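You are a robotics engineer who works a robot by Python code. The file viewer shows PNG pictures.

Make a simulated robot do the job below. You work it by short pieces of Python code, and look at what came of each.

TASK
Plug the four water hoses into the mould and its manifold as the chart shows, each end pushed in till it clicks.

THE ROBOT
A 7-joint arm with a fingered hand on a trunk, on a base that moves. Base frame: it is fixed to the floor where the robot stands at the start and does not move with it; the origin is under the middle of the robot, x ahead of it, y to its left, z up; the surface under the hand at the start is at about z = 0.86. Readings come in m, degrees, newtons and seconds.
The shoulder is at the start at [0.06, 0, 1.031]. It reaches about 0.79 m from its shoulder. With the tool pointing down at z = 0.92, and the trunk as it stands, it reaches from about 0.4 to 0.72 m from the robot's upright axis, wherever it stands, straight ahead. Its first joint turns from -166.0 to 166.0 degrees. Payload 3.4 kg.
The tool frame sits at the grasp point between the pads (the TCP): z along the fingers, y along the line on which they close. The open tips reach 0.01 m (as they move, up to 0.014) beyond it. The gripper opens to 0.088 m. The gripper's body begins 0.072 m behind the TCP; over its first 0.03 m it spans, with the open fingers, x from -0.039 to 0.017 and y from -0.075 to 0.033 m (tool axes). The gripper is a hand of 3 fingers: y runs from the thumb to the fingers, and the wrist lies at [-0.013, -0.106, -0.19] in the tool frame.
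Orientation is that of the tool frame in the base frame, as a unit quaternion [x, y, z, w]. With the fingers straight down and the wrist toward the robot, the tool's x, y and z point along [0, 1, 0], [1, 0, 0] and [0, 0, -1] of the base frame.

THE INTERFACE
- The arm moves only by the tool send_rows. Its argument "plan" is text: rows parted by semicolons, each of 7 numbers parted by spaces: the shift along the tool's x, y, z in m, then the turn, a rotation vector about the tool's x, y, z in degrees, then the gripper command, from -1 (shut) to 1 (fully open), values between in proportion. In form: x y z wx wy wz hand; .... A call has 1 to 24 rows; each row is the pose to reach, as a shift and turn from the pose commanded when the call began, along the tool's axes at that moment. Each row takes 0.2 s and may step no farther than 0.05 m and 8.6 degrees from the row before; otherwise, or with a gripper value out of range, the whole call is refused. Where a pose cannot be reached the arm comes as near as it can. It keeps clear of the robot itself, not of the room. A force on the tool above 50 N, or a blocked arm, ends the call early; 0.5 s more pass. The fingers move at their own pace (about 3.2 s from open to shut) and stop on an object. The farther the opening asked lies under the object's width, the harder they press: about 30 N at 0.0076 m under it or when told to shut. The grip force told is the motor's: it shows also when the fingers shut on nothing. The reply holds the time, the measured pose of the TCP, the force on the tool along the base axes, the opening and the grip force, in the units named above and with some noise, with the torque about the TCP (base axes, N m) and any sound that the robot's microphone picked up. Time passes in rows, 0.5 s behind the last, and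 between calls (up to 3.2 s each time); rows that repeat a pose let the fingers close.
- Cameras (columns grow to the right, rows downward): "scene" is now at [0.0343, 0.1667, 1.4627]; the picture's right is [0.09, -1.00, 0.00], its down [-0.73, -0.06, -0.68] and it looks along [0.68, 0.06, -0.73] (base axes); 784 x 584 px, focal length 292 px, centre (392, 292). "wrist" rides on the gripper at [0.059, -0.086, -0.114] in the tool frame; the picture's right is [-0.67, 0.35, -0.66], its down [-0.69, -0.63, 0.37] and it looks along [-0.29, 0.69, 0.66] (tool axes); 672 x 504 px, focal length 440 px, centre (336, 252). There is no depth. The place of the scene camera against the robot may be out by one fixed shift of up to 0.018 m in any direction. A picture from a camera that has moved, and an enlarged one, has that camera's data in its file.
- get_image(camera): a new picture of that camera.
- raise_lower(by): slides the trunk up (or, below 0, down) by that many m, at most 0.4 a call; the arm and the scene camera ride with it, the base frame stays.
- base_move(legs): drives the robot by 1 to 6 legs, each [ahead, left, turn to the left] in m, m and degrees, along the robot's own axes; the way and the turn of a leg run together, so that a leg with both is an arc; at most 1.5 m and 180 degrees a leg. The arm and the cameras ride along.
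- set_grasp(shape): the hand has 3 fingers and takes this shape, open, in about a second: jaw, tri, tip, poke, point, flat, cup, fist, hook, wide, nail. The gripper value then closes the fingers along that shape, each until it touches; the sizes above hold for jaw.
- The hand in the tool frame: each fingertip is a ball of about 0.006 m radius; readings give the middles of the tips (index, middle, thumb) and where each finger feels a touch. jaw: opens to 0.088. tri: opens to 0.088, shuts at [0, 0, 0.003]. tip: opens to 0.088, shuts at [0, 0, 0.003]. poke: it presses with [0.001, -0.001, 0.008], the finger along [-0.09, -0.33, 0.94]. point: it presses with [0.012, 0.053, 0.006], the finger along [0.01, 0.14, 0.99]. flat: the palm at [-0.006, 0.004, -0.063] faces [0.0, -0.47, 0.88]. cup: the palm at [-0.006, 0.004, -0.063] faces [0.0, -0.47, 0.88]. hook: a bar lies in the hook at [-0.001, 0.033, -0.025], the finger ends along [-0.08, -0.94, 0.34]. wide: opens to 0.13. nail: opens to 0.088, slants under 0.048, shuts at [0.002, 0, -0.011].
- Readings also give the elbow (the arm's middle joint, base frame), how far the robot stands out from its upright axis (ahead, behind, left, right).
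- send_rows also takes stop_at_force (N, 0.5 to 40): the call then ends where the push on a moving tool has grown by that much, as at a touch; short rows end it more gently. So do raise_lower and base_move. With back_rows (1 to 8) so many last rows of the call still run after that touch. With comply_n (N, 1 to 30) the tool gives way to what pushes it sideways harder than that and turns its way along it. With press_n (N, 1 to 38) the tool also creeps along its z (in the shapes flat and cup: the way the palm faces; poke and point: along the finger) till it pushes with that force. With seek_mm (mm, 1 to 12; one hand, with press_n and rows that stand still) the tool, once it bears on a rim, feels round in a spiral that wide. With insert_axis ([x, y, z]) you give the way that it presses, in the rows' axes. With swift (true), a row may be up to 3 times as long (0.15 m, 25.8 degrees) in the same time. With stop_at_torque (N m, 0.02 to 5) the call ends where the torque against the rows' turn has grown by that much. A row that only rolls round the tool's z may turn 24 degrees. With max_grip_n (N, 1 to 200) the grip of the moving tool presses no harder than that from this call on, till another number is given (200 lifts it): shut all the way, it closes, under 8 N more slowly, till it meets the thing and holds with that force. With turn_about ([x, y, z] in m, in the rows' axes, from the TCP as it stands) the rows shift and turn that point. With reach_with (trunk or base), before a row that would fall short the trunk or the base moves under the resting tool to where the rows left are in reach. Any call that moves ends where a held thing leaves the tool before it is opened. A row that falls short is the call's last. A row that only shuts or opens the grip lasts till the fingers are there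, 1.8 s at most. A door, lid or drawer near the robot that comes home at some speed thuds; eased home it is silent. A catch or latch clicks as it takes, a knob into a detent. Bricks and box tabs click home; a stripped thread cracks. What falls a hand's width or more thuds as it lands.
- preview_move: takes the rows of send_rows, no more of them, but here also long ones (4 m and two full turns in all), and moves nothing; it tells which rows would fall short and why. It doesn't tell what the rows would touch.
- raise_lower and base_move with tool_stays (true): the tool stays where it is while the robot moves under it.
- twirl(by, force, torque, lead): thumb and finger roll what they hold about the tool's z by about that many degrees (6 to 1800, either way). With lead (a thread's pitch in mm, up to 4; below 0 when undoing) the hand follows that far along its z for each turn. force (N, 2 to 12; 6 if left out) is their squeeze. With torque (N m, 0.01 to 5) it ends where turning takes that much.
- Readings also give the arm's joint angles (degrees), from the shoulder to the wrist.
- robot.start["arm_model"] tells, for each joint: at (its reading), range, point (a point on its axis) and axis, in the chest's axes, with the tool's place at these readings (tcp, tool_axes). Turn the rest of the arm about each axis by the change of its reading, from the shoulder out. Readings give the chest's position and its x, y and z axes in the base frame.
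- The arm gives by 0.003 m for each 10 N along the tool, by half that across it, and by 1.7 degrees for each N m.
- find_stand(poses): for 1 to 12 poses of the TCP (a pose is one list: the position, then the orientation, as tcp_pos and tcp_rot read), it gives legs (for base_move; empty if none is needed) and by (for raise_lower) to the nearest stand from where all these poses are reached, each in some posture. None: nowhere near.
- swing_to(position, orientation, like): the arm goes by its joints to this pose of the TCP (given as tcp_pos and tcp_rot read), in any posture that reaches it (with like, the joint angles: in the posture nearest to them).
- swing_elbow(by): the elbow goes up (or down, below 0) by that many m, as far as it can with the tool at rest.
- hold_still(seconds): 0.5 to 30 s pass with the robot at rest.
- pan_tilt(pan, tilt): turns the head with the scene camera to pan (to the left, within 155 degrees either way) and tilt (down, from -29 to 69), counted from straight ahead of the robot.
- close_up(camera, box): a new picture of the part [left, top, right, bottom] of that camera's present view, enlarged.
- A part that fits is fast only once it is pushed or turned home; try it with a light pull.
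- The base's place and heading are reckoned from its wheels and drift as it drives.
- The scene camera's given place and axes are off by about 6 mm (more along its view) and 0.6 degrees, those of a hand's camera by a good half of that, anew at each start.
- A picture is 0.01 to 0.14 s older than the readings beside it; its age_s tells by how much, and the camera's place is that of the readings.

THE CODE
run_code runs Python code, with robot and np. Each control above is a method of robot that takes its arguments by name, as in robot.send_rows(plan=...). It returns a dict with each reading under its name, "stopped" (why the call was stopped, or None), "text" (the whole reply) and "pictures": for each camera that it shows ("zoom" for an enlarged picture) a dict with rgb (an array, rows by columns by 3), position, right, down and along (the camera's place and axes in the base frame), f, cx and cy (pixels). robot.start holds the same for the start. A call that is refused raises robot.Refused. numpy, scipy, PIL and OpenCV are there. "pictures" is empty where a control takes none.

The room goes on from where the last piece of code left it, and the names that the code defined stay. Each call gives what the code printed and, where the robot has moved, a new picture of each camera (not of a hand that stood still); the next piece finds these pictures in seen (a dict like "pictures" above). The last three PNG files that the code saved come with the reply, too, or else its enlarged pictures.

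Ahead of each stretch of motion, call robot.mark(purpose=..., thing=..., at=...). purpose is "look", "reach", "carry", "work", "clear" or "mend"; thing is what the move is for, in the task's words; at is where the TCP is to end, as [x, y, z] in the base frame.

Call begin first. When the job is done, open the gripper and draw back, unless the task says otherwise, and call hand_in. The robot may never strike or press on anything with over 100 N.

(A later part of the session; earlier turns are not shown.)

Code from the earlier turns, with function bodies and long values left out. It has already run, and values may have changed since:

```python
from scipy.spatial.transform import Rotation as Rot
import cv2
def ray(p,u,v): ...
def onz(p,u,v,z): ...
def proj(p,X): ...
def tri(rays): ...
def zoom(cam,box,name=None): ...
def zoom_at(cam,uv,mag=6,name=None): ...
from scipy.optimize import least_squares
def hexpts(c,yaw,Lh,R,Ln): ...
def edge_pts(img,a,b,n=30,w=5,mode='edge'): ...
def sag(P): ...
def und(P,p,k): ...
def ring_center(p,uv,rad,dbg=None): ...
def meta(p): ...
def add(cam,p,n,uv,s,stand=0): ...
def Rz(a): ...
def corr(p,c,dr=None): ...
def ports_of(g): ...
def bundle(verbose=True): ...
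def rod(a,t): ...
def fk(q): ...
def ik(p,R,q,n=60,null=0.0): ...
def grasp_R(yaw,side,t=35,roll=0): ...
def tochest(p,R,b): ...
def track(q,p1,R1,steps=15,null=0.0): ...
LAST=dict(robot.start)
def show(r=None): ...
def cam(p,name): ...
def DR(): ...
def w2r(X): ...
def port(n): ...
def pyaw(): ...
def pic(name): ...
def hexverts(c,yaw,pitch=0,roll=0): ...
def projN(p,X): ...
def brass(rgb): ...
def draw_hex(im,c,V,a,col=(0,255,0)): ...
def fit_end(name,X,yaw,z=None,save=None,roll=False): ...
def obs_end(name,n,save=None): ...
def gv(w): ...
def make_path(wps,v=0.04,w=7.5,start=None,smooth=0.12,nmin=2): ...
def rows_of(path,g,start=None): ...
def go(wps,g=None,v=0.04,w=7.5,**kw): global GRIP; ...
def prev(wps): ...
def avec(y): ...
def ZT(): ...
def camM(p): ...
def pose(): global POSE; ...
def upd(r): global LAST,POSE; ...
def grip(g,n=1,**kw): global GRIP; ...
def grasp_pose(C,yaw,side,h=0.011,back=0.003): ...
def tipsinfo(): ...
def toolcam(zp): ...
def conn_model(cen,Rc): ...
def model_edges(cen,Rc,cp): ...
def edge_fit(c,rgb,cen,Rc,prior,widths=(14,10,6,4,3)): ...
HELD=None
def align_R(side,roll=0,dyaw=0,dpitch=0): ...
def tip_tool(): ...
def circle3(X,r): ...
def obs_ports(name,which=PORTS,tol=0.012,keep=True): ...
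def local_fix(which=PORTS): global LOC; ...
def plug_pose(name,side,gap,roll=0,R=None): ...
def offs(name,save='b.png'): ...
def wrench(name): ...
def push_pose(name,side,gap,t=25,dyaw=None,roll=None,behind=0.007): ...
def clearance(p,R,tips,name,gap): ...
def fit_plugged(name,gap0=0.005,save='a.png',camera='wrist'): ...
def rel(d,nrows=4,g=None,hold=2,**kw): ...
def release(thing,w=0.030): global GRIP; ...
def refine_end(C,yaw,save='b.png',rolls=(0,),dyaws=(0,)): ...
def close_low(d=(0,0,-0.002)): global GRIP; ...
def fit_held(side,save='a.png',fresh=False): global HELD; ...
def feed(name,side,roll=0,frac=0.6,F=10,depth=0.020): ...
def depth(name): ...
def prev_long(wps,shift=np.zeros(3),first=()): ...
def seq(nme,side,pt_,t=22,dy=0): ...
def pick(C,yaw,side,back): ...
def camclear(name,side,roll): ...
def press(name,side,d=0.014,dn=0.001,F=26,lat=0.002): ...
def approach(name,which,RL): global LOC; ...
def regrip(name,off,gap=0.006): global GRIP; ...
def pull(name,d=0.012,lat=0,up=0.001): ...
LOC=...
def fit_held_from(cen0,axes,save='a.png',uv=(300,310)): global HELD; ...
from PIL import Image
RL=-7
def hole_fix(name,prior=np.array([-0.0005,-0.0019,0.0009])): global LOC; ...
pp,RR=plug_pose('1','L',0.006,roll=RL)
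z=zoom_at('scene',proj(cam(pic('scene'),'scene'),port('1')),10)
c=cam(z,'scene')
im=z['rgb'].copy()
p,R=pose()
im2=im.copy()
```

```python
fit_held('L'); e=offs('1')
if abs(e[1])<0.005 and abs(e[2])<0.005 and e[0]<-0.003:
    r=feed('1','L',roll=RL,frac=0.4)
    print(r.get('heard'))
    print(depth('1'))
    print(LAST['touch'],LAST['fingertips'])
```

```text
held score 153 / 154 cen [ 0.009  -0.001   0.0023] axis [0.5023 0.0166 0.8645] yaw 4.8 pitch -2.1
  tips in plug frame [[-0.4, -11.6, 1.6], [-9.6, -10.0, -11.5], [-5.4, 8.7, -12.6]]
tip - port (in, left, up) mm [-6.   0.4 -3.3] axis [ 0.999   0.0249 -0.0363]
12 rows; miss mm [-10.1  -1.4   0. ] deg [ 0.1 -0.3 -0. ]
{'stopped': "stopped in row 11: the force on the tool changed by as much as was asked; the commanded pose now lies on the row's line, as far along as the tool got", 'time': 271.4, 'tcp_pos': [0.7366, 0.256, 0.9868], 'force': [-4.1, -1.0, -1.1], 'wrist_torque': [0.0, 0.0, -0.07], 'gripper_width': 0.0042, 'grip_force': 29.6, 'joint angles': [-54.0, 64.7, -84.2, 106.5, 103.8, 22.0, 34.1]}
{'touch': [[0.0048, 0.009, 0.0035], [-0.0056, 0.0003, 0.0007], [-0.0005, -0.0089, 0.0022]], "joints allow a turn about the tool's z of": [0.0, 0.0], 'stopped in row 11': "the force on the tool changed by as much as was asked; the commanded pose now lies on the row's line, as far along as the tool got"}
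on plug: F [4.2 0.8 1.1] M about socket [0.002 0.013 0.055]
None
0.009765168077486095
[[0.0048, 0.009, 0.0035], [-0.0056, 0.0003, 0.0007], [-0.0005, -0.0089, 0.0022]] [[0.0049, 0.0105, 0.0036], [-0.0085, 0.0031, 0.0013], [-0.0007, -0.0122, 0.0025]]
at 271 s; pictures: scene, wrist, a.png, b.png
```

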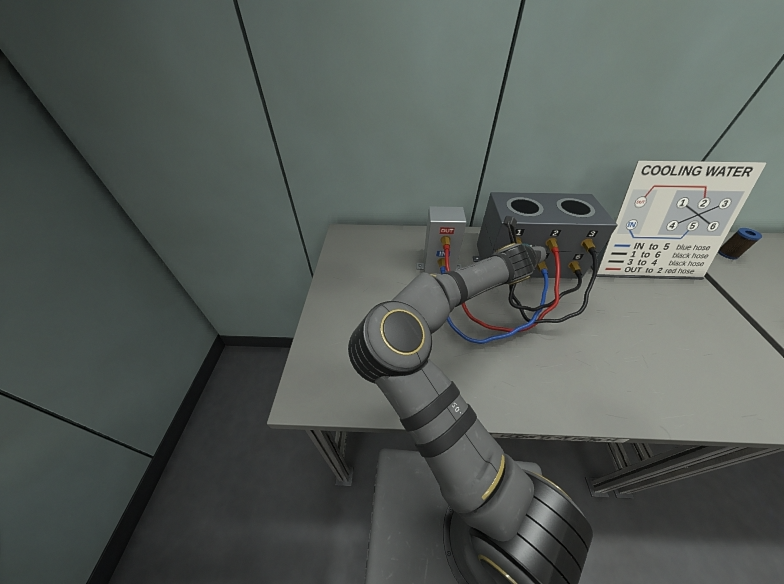

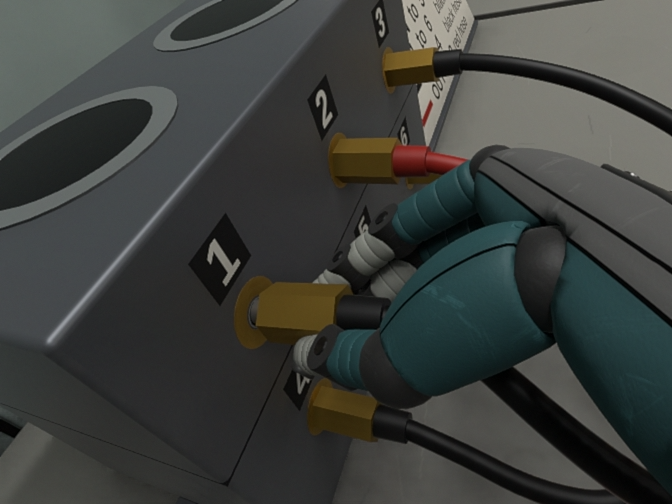

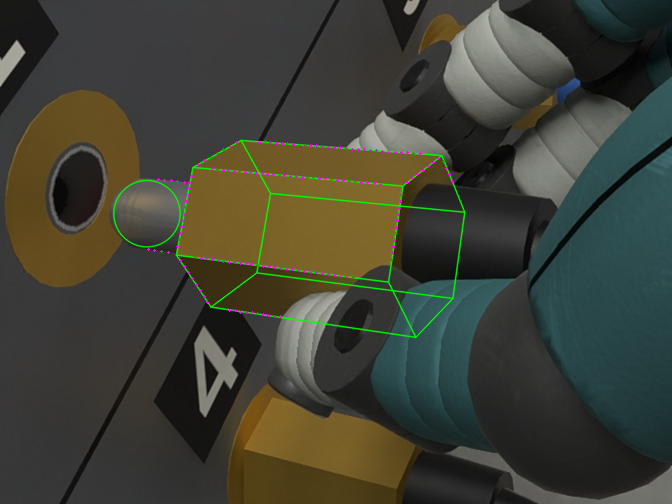

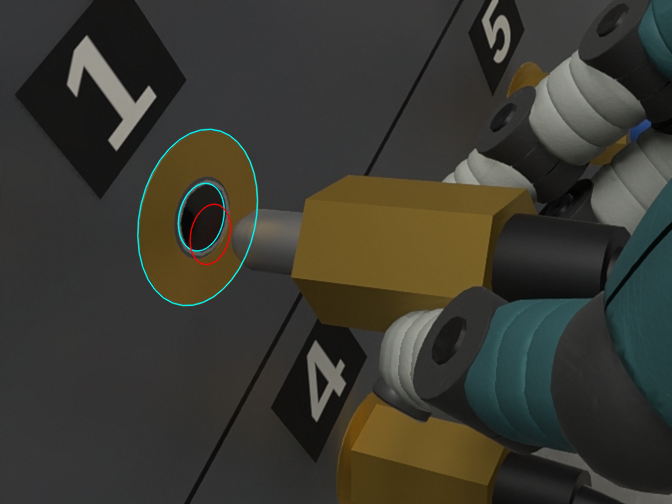

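```python
p,R=pose()
robot.mark(purpose='work',thing='push hose end into port 1 till it clicks',at=(p+0.007*avec(pyaw())).tolist())
r=press('1','L',d=0.015,dn=0.0,lat=0.003)
print(r.get('heard'),depth('1'))
fit_held('L'); e=offs('1')
```

```text
6 rows; miss mm [-5.5 -2.   1.7] deg [ 0.   0.1 -0.4]
{'stopped': None, 'time': 273.1, 'tcp_pos': [0.7449, 0.2559, 0.9868], 'force': [-18.1, -3.4, -3.8], 'wrist_torque': [0.05, 0.01, -0.15], 'gripper_width': 0.0042, 'grip_force': 30.0, 'joint angles': [-52.7, 64.9, -83.1, 103.7, 99.4, 21.1, 39.0]}
{'touch': [[0.0041, 0.0088, 0.0046], [-0.0063, 0.0012, 0.0011], [-0.002, -0.0085, 0.0012]], "joints allow a turn about the tool's z of": [150.0, 0.0], 'heard': 'snap'}
on plug: F [18.3  2.3  3.8] M about socket [-0.045  0.009  0.116]
[[0.0049, 0.0105, 0.0036], [-0.0085, 0.003, 0.0021], [-0.0014, -0.0114, 0.0013]]
snap 0.019158352810018833
held score 100 / 104 cen [ 0.0071 -0.0006  0.0006] axis [0.4995 0.0039 0.8663] yaw 4.6 pitch -1.1
  tips in plug frame [[1.5, -11.6, 1.0], [-6.5, -8.6, -11.9], [-3.7, 7.2, -11.1]]
tip - port (in, left, up) mm [16.8  0.4  0.9] axis [ 0.9996  0.0209 -0.0195]
at 273 s; pictures: scene, wrist, a.png, b.png
```

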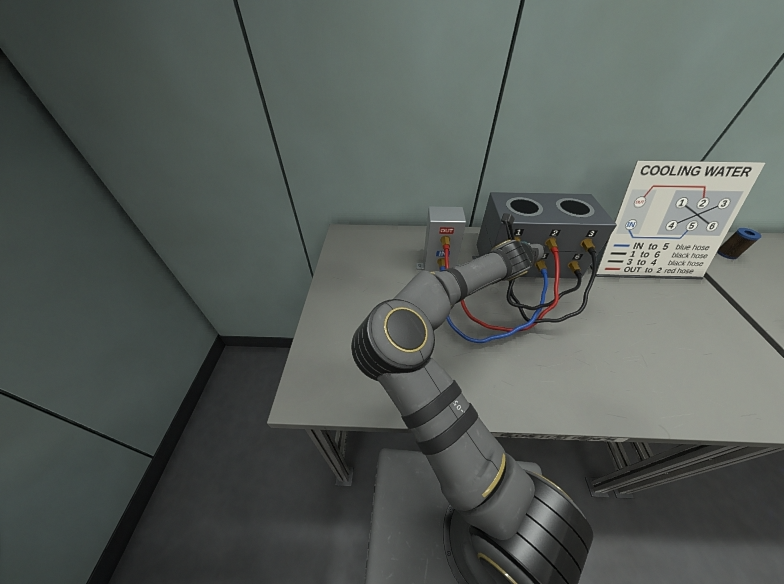

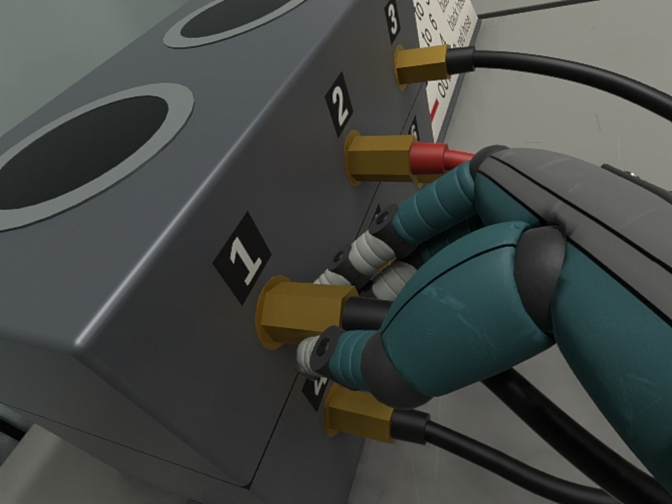

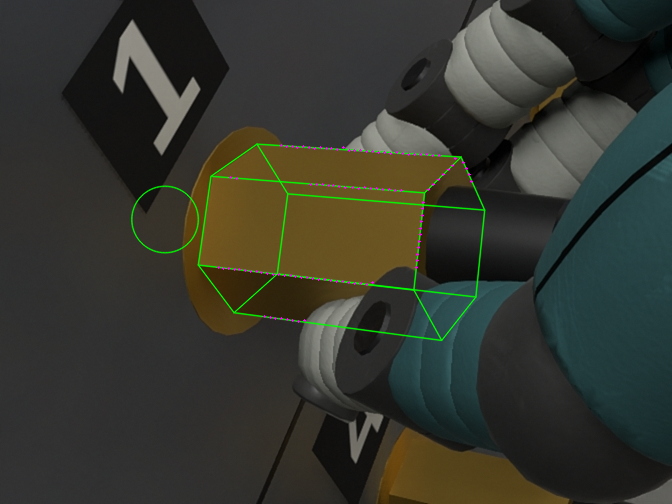

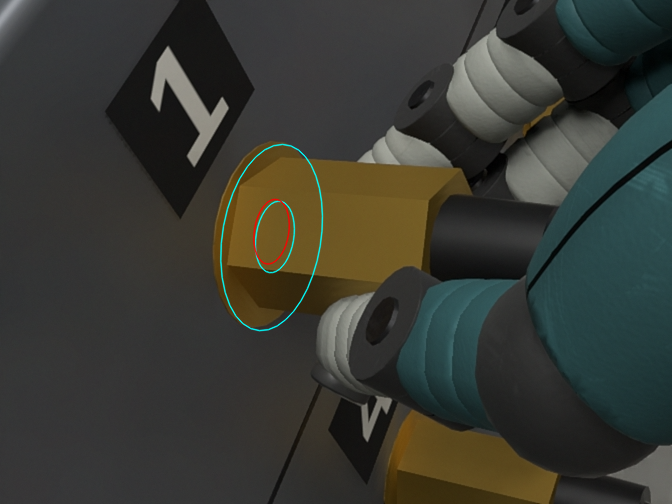

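```python
r=pull('1',0.010,lat=-0.001,up=0.0)
print(r.get('heard'))
fit_held('L'); e=offs('1')
```

```text
{'stopped': None, 'time': 274.4, 'tcp_pos': [0.7425, 0.2587, 0.986], 'force': [1.1, -2.0, -1.4], 'wrist_torque': [0.04, -0.03, -0.14], 'gripper_width': 0.0043, 'grip_force': 29.9, 'joint angles': [-53.4, 64.5, -83.3, 105.1, 101.8, 21.1, 36.2]}
{'mean force': [0.32, -2.01, -1.69], 'touch': [[0.0045, 0.0084, 0.0043], [-0.0055, 0.0015, 0.0013], [-0.0013, -0.0084, 0.002]], "joints allow a turn about the tool's z of": [0.0, 0.0]}
on plug: F [-0.2  2.   1.7] M about socket [-0.027  0.078  0.086]
None
held score 102 / 102 cen [ 0.0083 -0.0003  0.0016] axis [0.4927 0.016  0.8701] yaw 4.2 pitch -1.5
  tips in plug frame [[0.9, -13.1, 0.6], [-7.8, -8.7, -12.6], [-4.8, 7.5, -12.0]]
tip - port (in, left, up) mm [16.5  0.6 -0.2] axis [ 0.9995  0.0148 -0.0266]
at 274 s; pictures: scene, wrist, a.png, b.png
```

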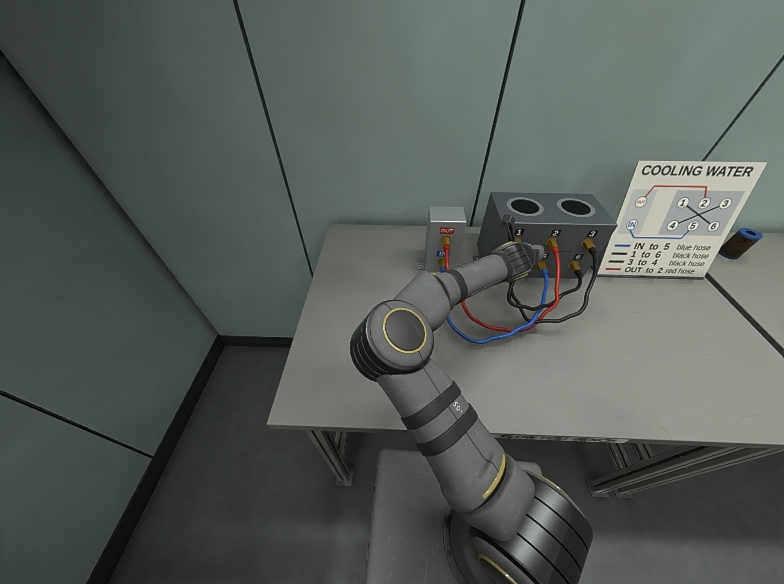

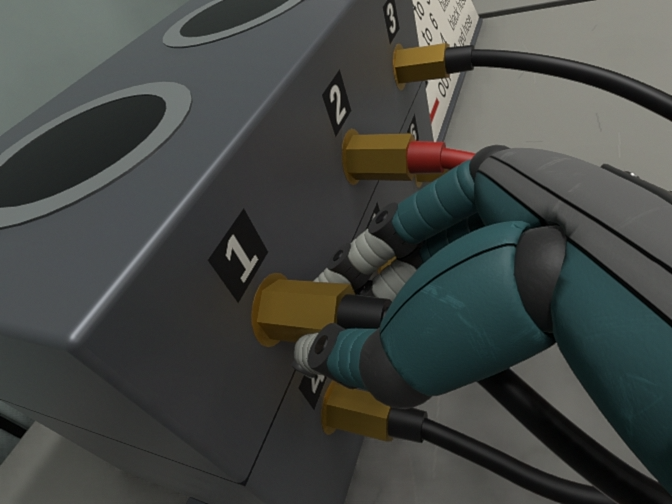

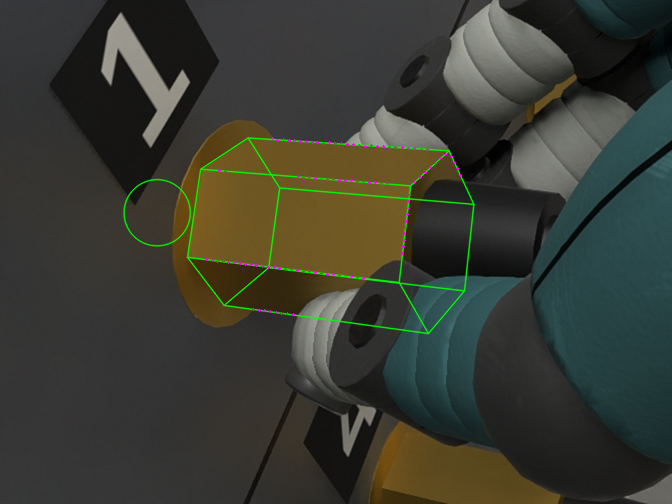

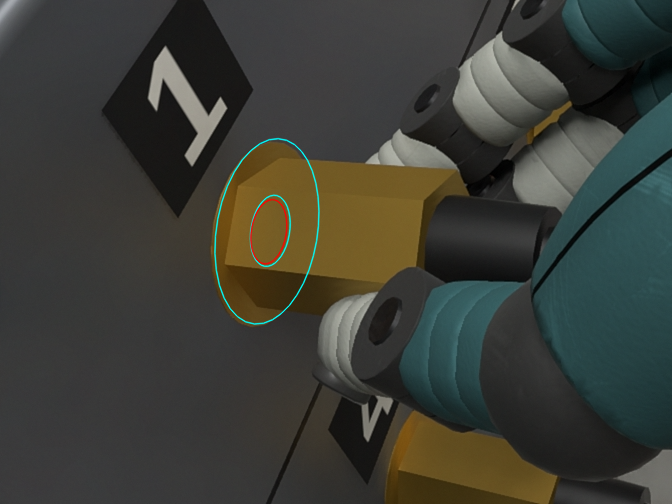

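```python
r=pull('1',0.004,lat=-0.0005,up=0.0)
print(r.get('heard'))
fit_held('L'); e=offs('1')
p,R=pose()
Rend=grasp_R(pyaw(),'L',40,0)
wps=[(p-0.035*R[:,2]+[0,0,0.02],R),(np.array([0.66,0.265,1.07]),R),(np.array([0.58,0.29,1.15]),Rend)]
prev(wps);print(Rend, Rend@np.array([-0.29,0.69,0.66]))
```

```text
{'stopped': None, 'time': 276.2, 'tcp_pos': [0.7419, 0.2587, 0.9861], 'force': [7.1, -2.5, -0.9], 'wrist_torque': [0.02, -0.04, -0.15], 'gripper_width': 0.0031, 'grip_force': 29.8, 'joint angles': [-53.9, 64.3, -83.5, 105.7, 102.5, 21.0, 35.4]}
{'mean force': [8.57, -1.9, -0.25], 'touch': [[0.005, 0.0099, 0.0056], [-0.0065, 0.0024, -0.002], [-0.0002, -0.0076, 0.0017]], "joints allow a turn about the tool's z of": [0.0, 0.0]}
on plug: F [-8.4  2.4  0.2] M about socket [-0.     0.109  0.08 ]
None
held score 104 / 107 cen [0.0094 0.0009 0.0023] axis [0.4854 0.0114 0.8742] yaw 4.5 pitch -1.9
  tips in plug frame [[0.2, -12.6, 0.4], [-11.5, -4.9, -14.3], [-4.4, 7.8, -11.9]]
tip - port (in, left, up) mm [15.2  0.  -1.5] axis [ 0.9992  0.0201 -0.034 ]
8 every row is in reach
fingertips at the last pose, as now bent (base frame): [[0.587, 0.276, 1.154], [0.571, 0.288, 1.147], [0.579, 0.299, 1.152]]
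[[ 0.7647  0.0588  0.6417]
 [ 0.045  -0.9983  0.0378]
 [ 0.6428  0.     -0.766 ]] [ 0.2423 -0.6769 -0.692 ]
at 276 s; pictures: scene, wrist, a.png, b.png
```

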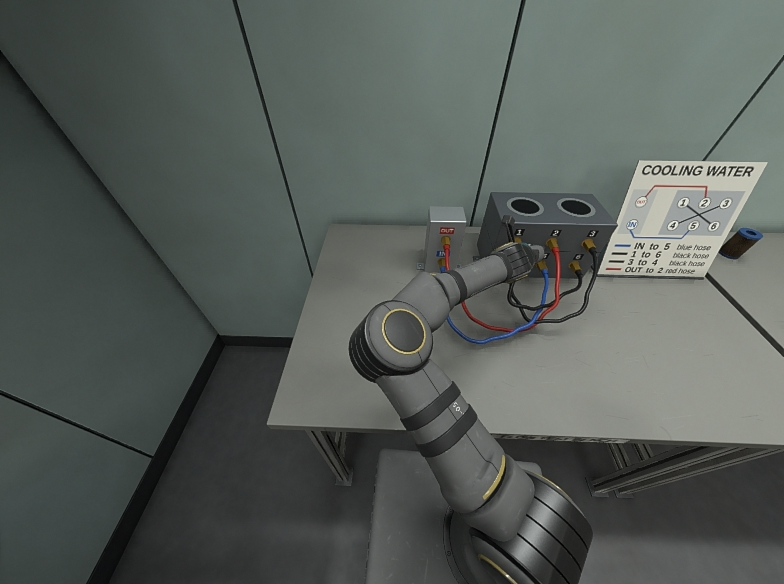

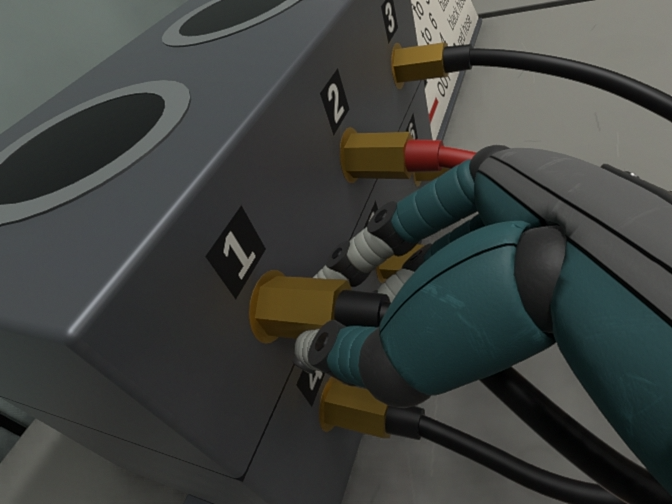

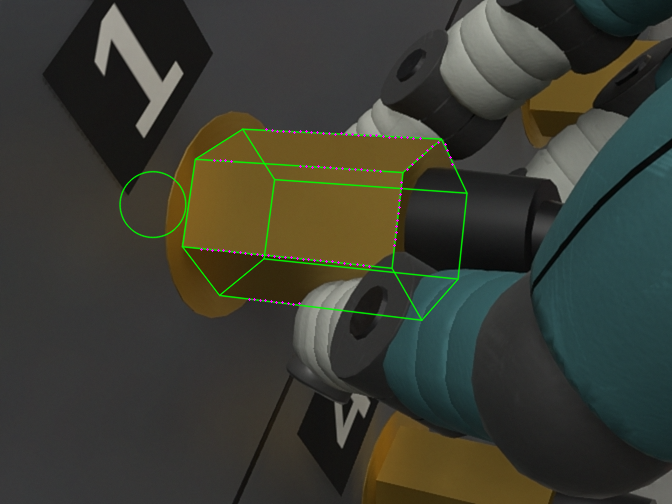

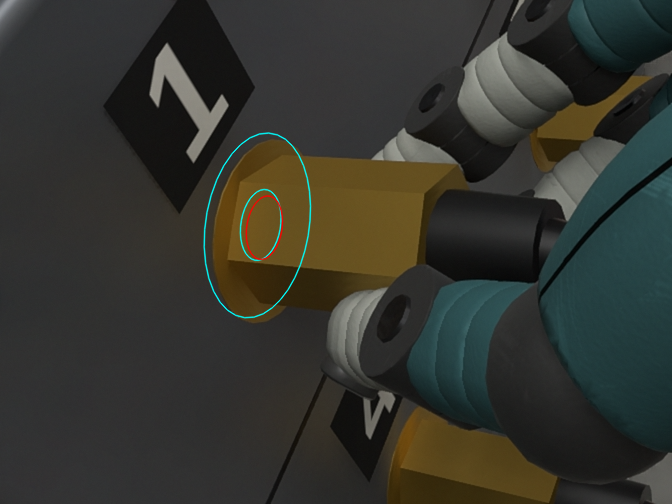

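```python
p,R=pose();end=np.array([0.60,0.27,1.10])
robot.mark(purpose='clear',thing='black hose end in port 1',at=end.tolist())
nn=avec(pyaw())
p1=p+0.002*nn
path=[(p+0.001*nn,R),(p1,R),(p1,R),(p1,R),(p1,R)]
tail=make_path([(p1-0.022*R[:,2]+[0,0,0.028],R),(np.array([0.685,0.262,1.065]),R),(end,R)],v=0.018,start=(p1,R))
path+=tail
gs=[gv(0.040) if q[2]<1.04 else 1.0 for q,_ in path]
print(len(path))
r=robot.preview_move(plan=rows_of(path,gs));print(r['text'])
if 'every row is in reach' in r['text']:
    GRIP=1.0
    r=upd(robot.send_rows(plan=rows_of(path,gs)));show()
```

```text
18
every row is in reach
fingertips at the last pose, as now bent (base frame): [[0.606, 0.255, 1.105], [0.593, 0.269, 1.095], [0.599, 0.279, 1.104]]
{'stopped': None, 'time': 280.3, 'tcp_pos': [0.5985, 0.2685, 1.1041], 'force': [0.2, -0.9, -0.1], 'wrist_torque': [-0.02, 0.01, 0.01], 'gripper_width': 0.0814, 'grip_force': 0.1, 'joint angles': [-83.7, 59.8, -120.2, 129.6, 80.5, 36.0, 38.9]}
{"joints allow a turn about the tool's z of": [160.0, -10.0]}
at 280 s; pictures: scene, wrist
```

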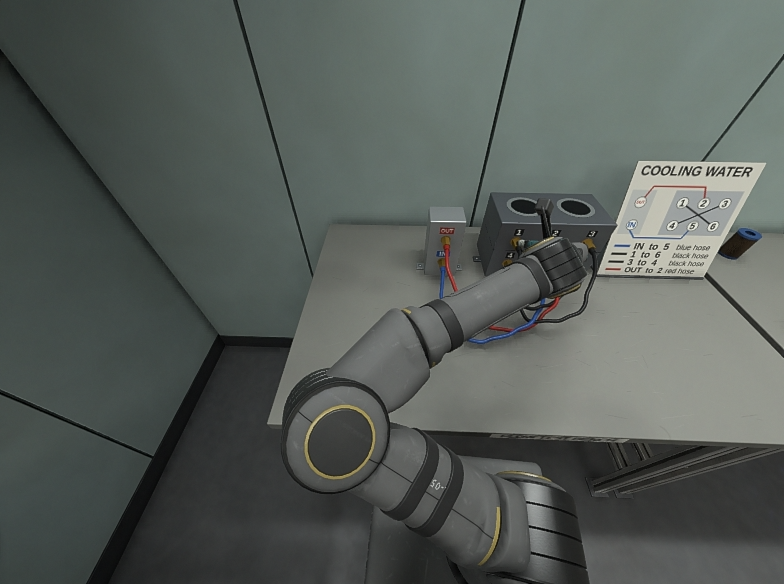

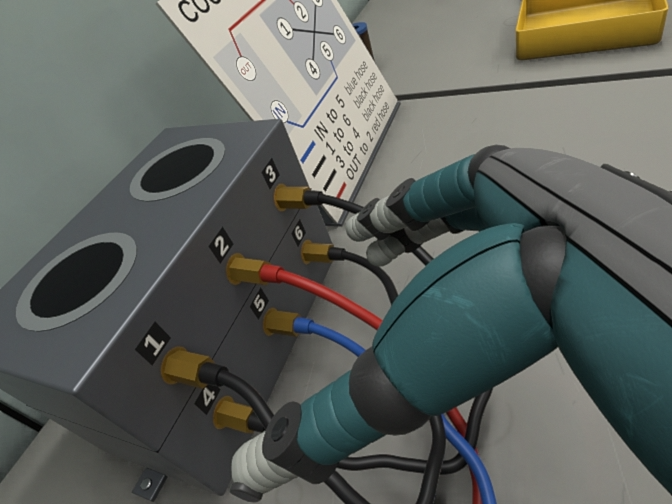

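```python
c0=cam(pic('wrist'),'wrist');tiles=[]
for nm in ['1','2','3','4','5','6']:
    z=zoom_at('wrist',proj(c0,port(nm)-0.012*avec(pyaw())),6);tiles.append(cv2.resize(z['rgb'],(500,375)))
Image.fromarray(np.vstack([np.hstack(tiles[:3]),np.hstack(tiles[3:])])).save('a.png')
cs=cam(pic('scene'),'scene')
z=zoom_at('scene',proj(cs,(port('IN')+port('OUT'))/2),9);Image.fromarray(z['rgb']).save('b.png')
z=zoom_at('scene',(600,255),2.1);Image.fromarray(z['rgb']).save('c.png')
```

```text
at 284 s; pictures: a.png, b.png, c.png
```

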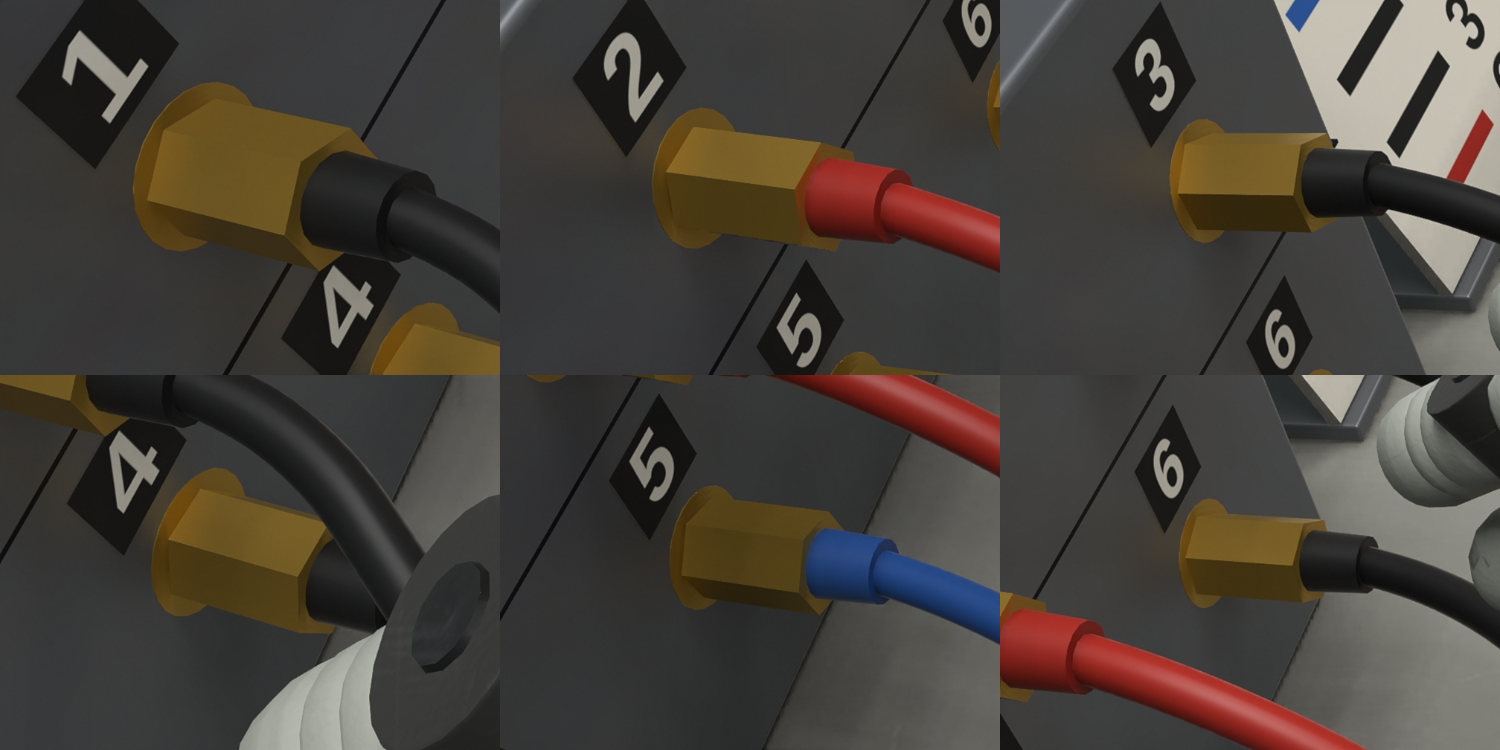

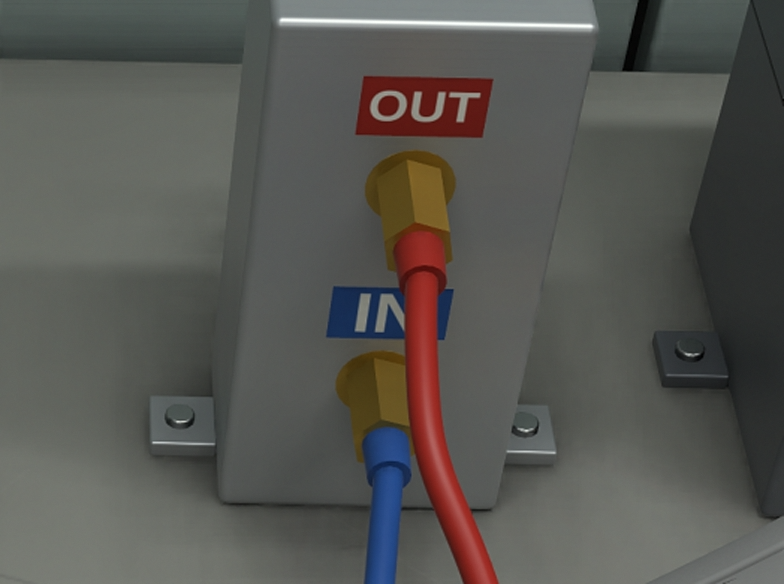

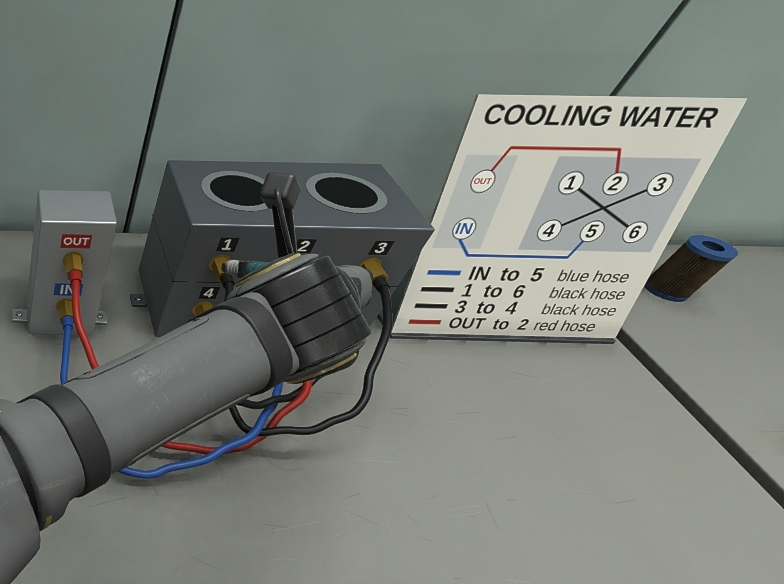

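Request:
hand_in()

```text
Handed in.
```

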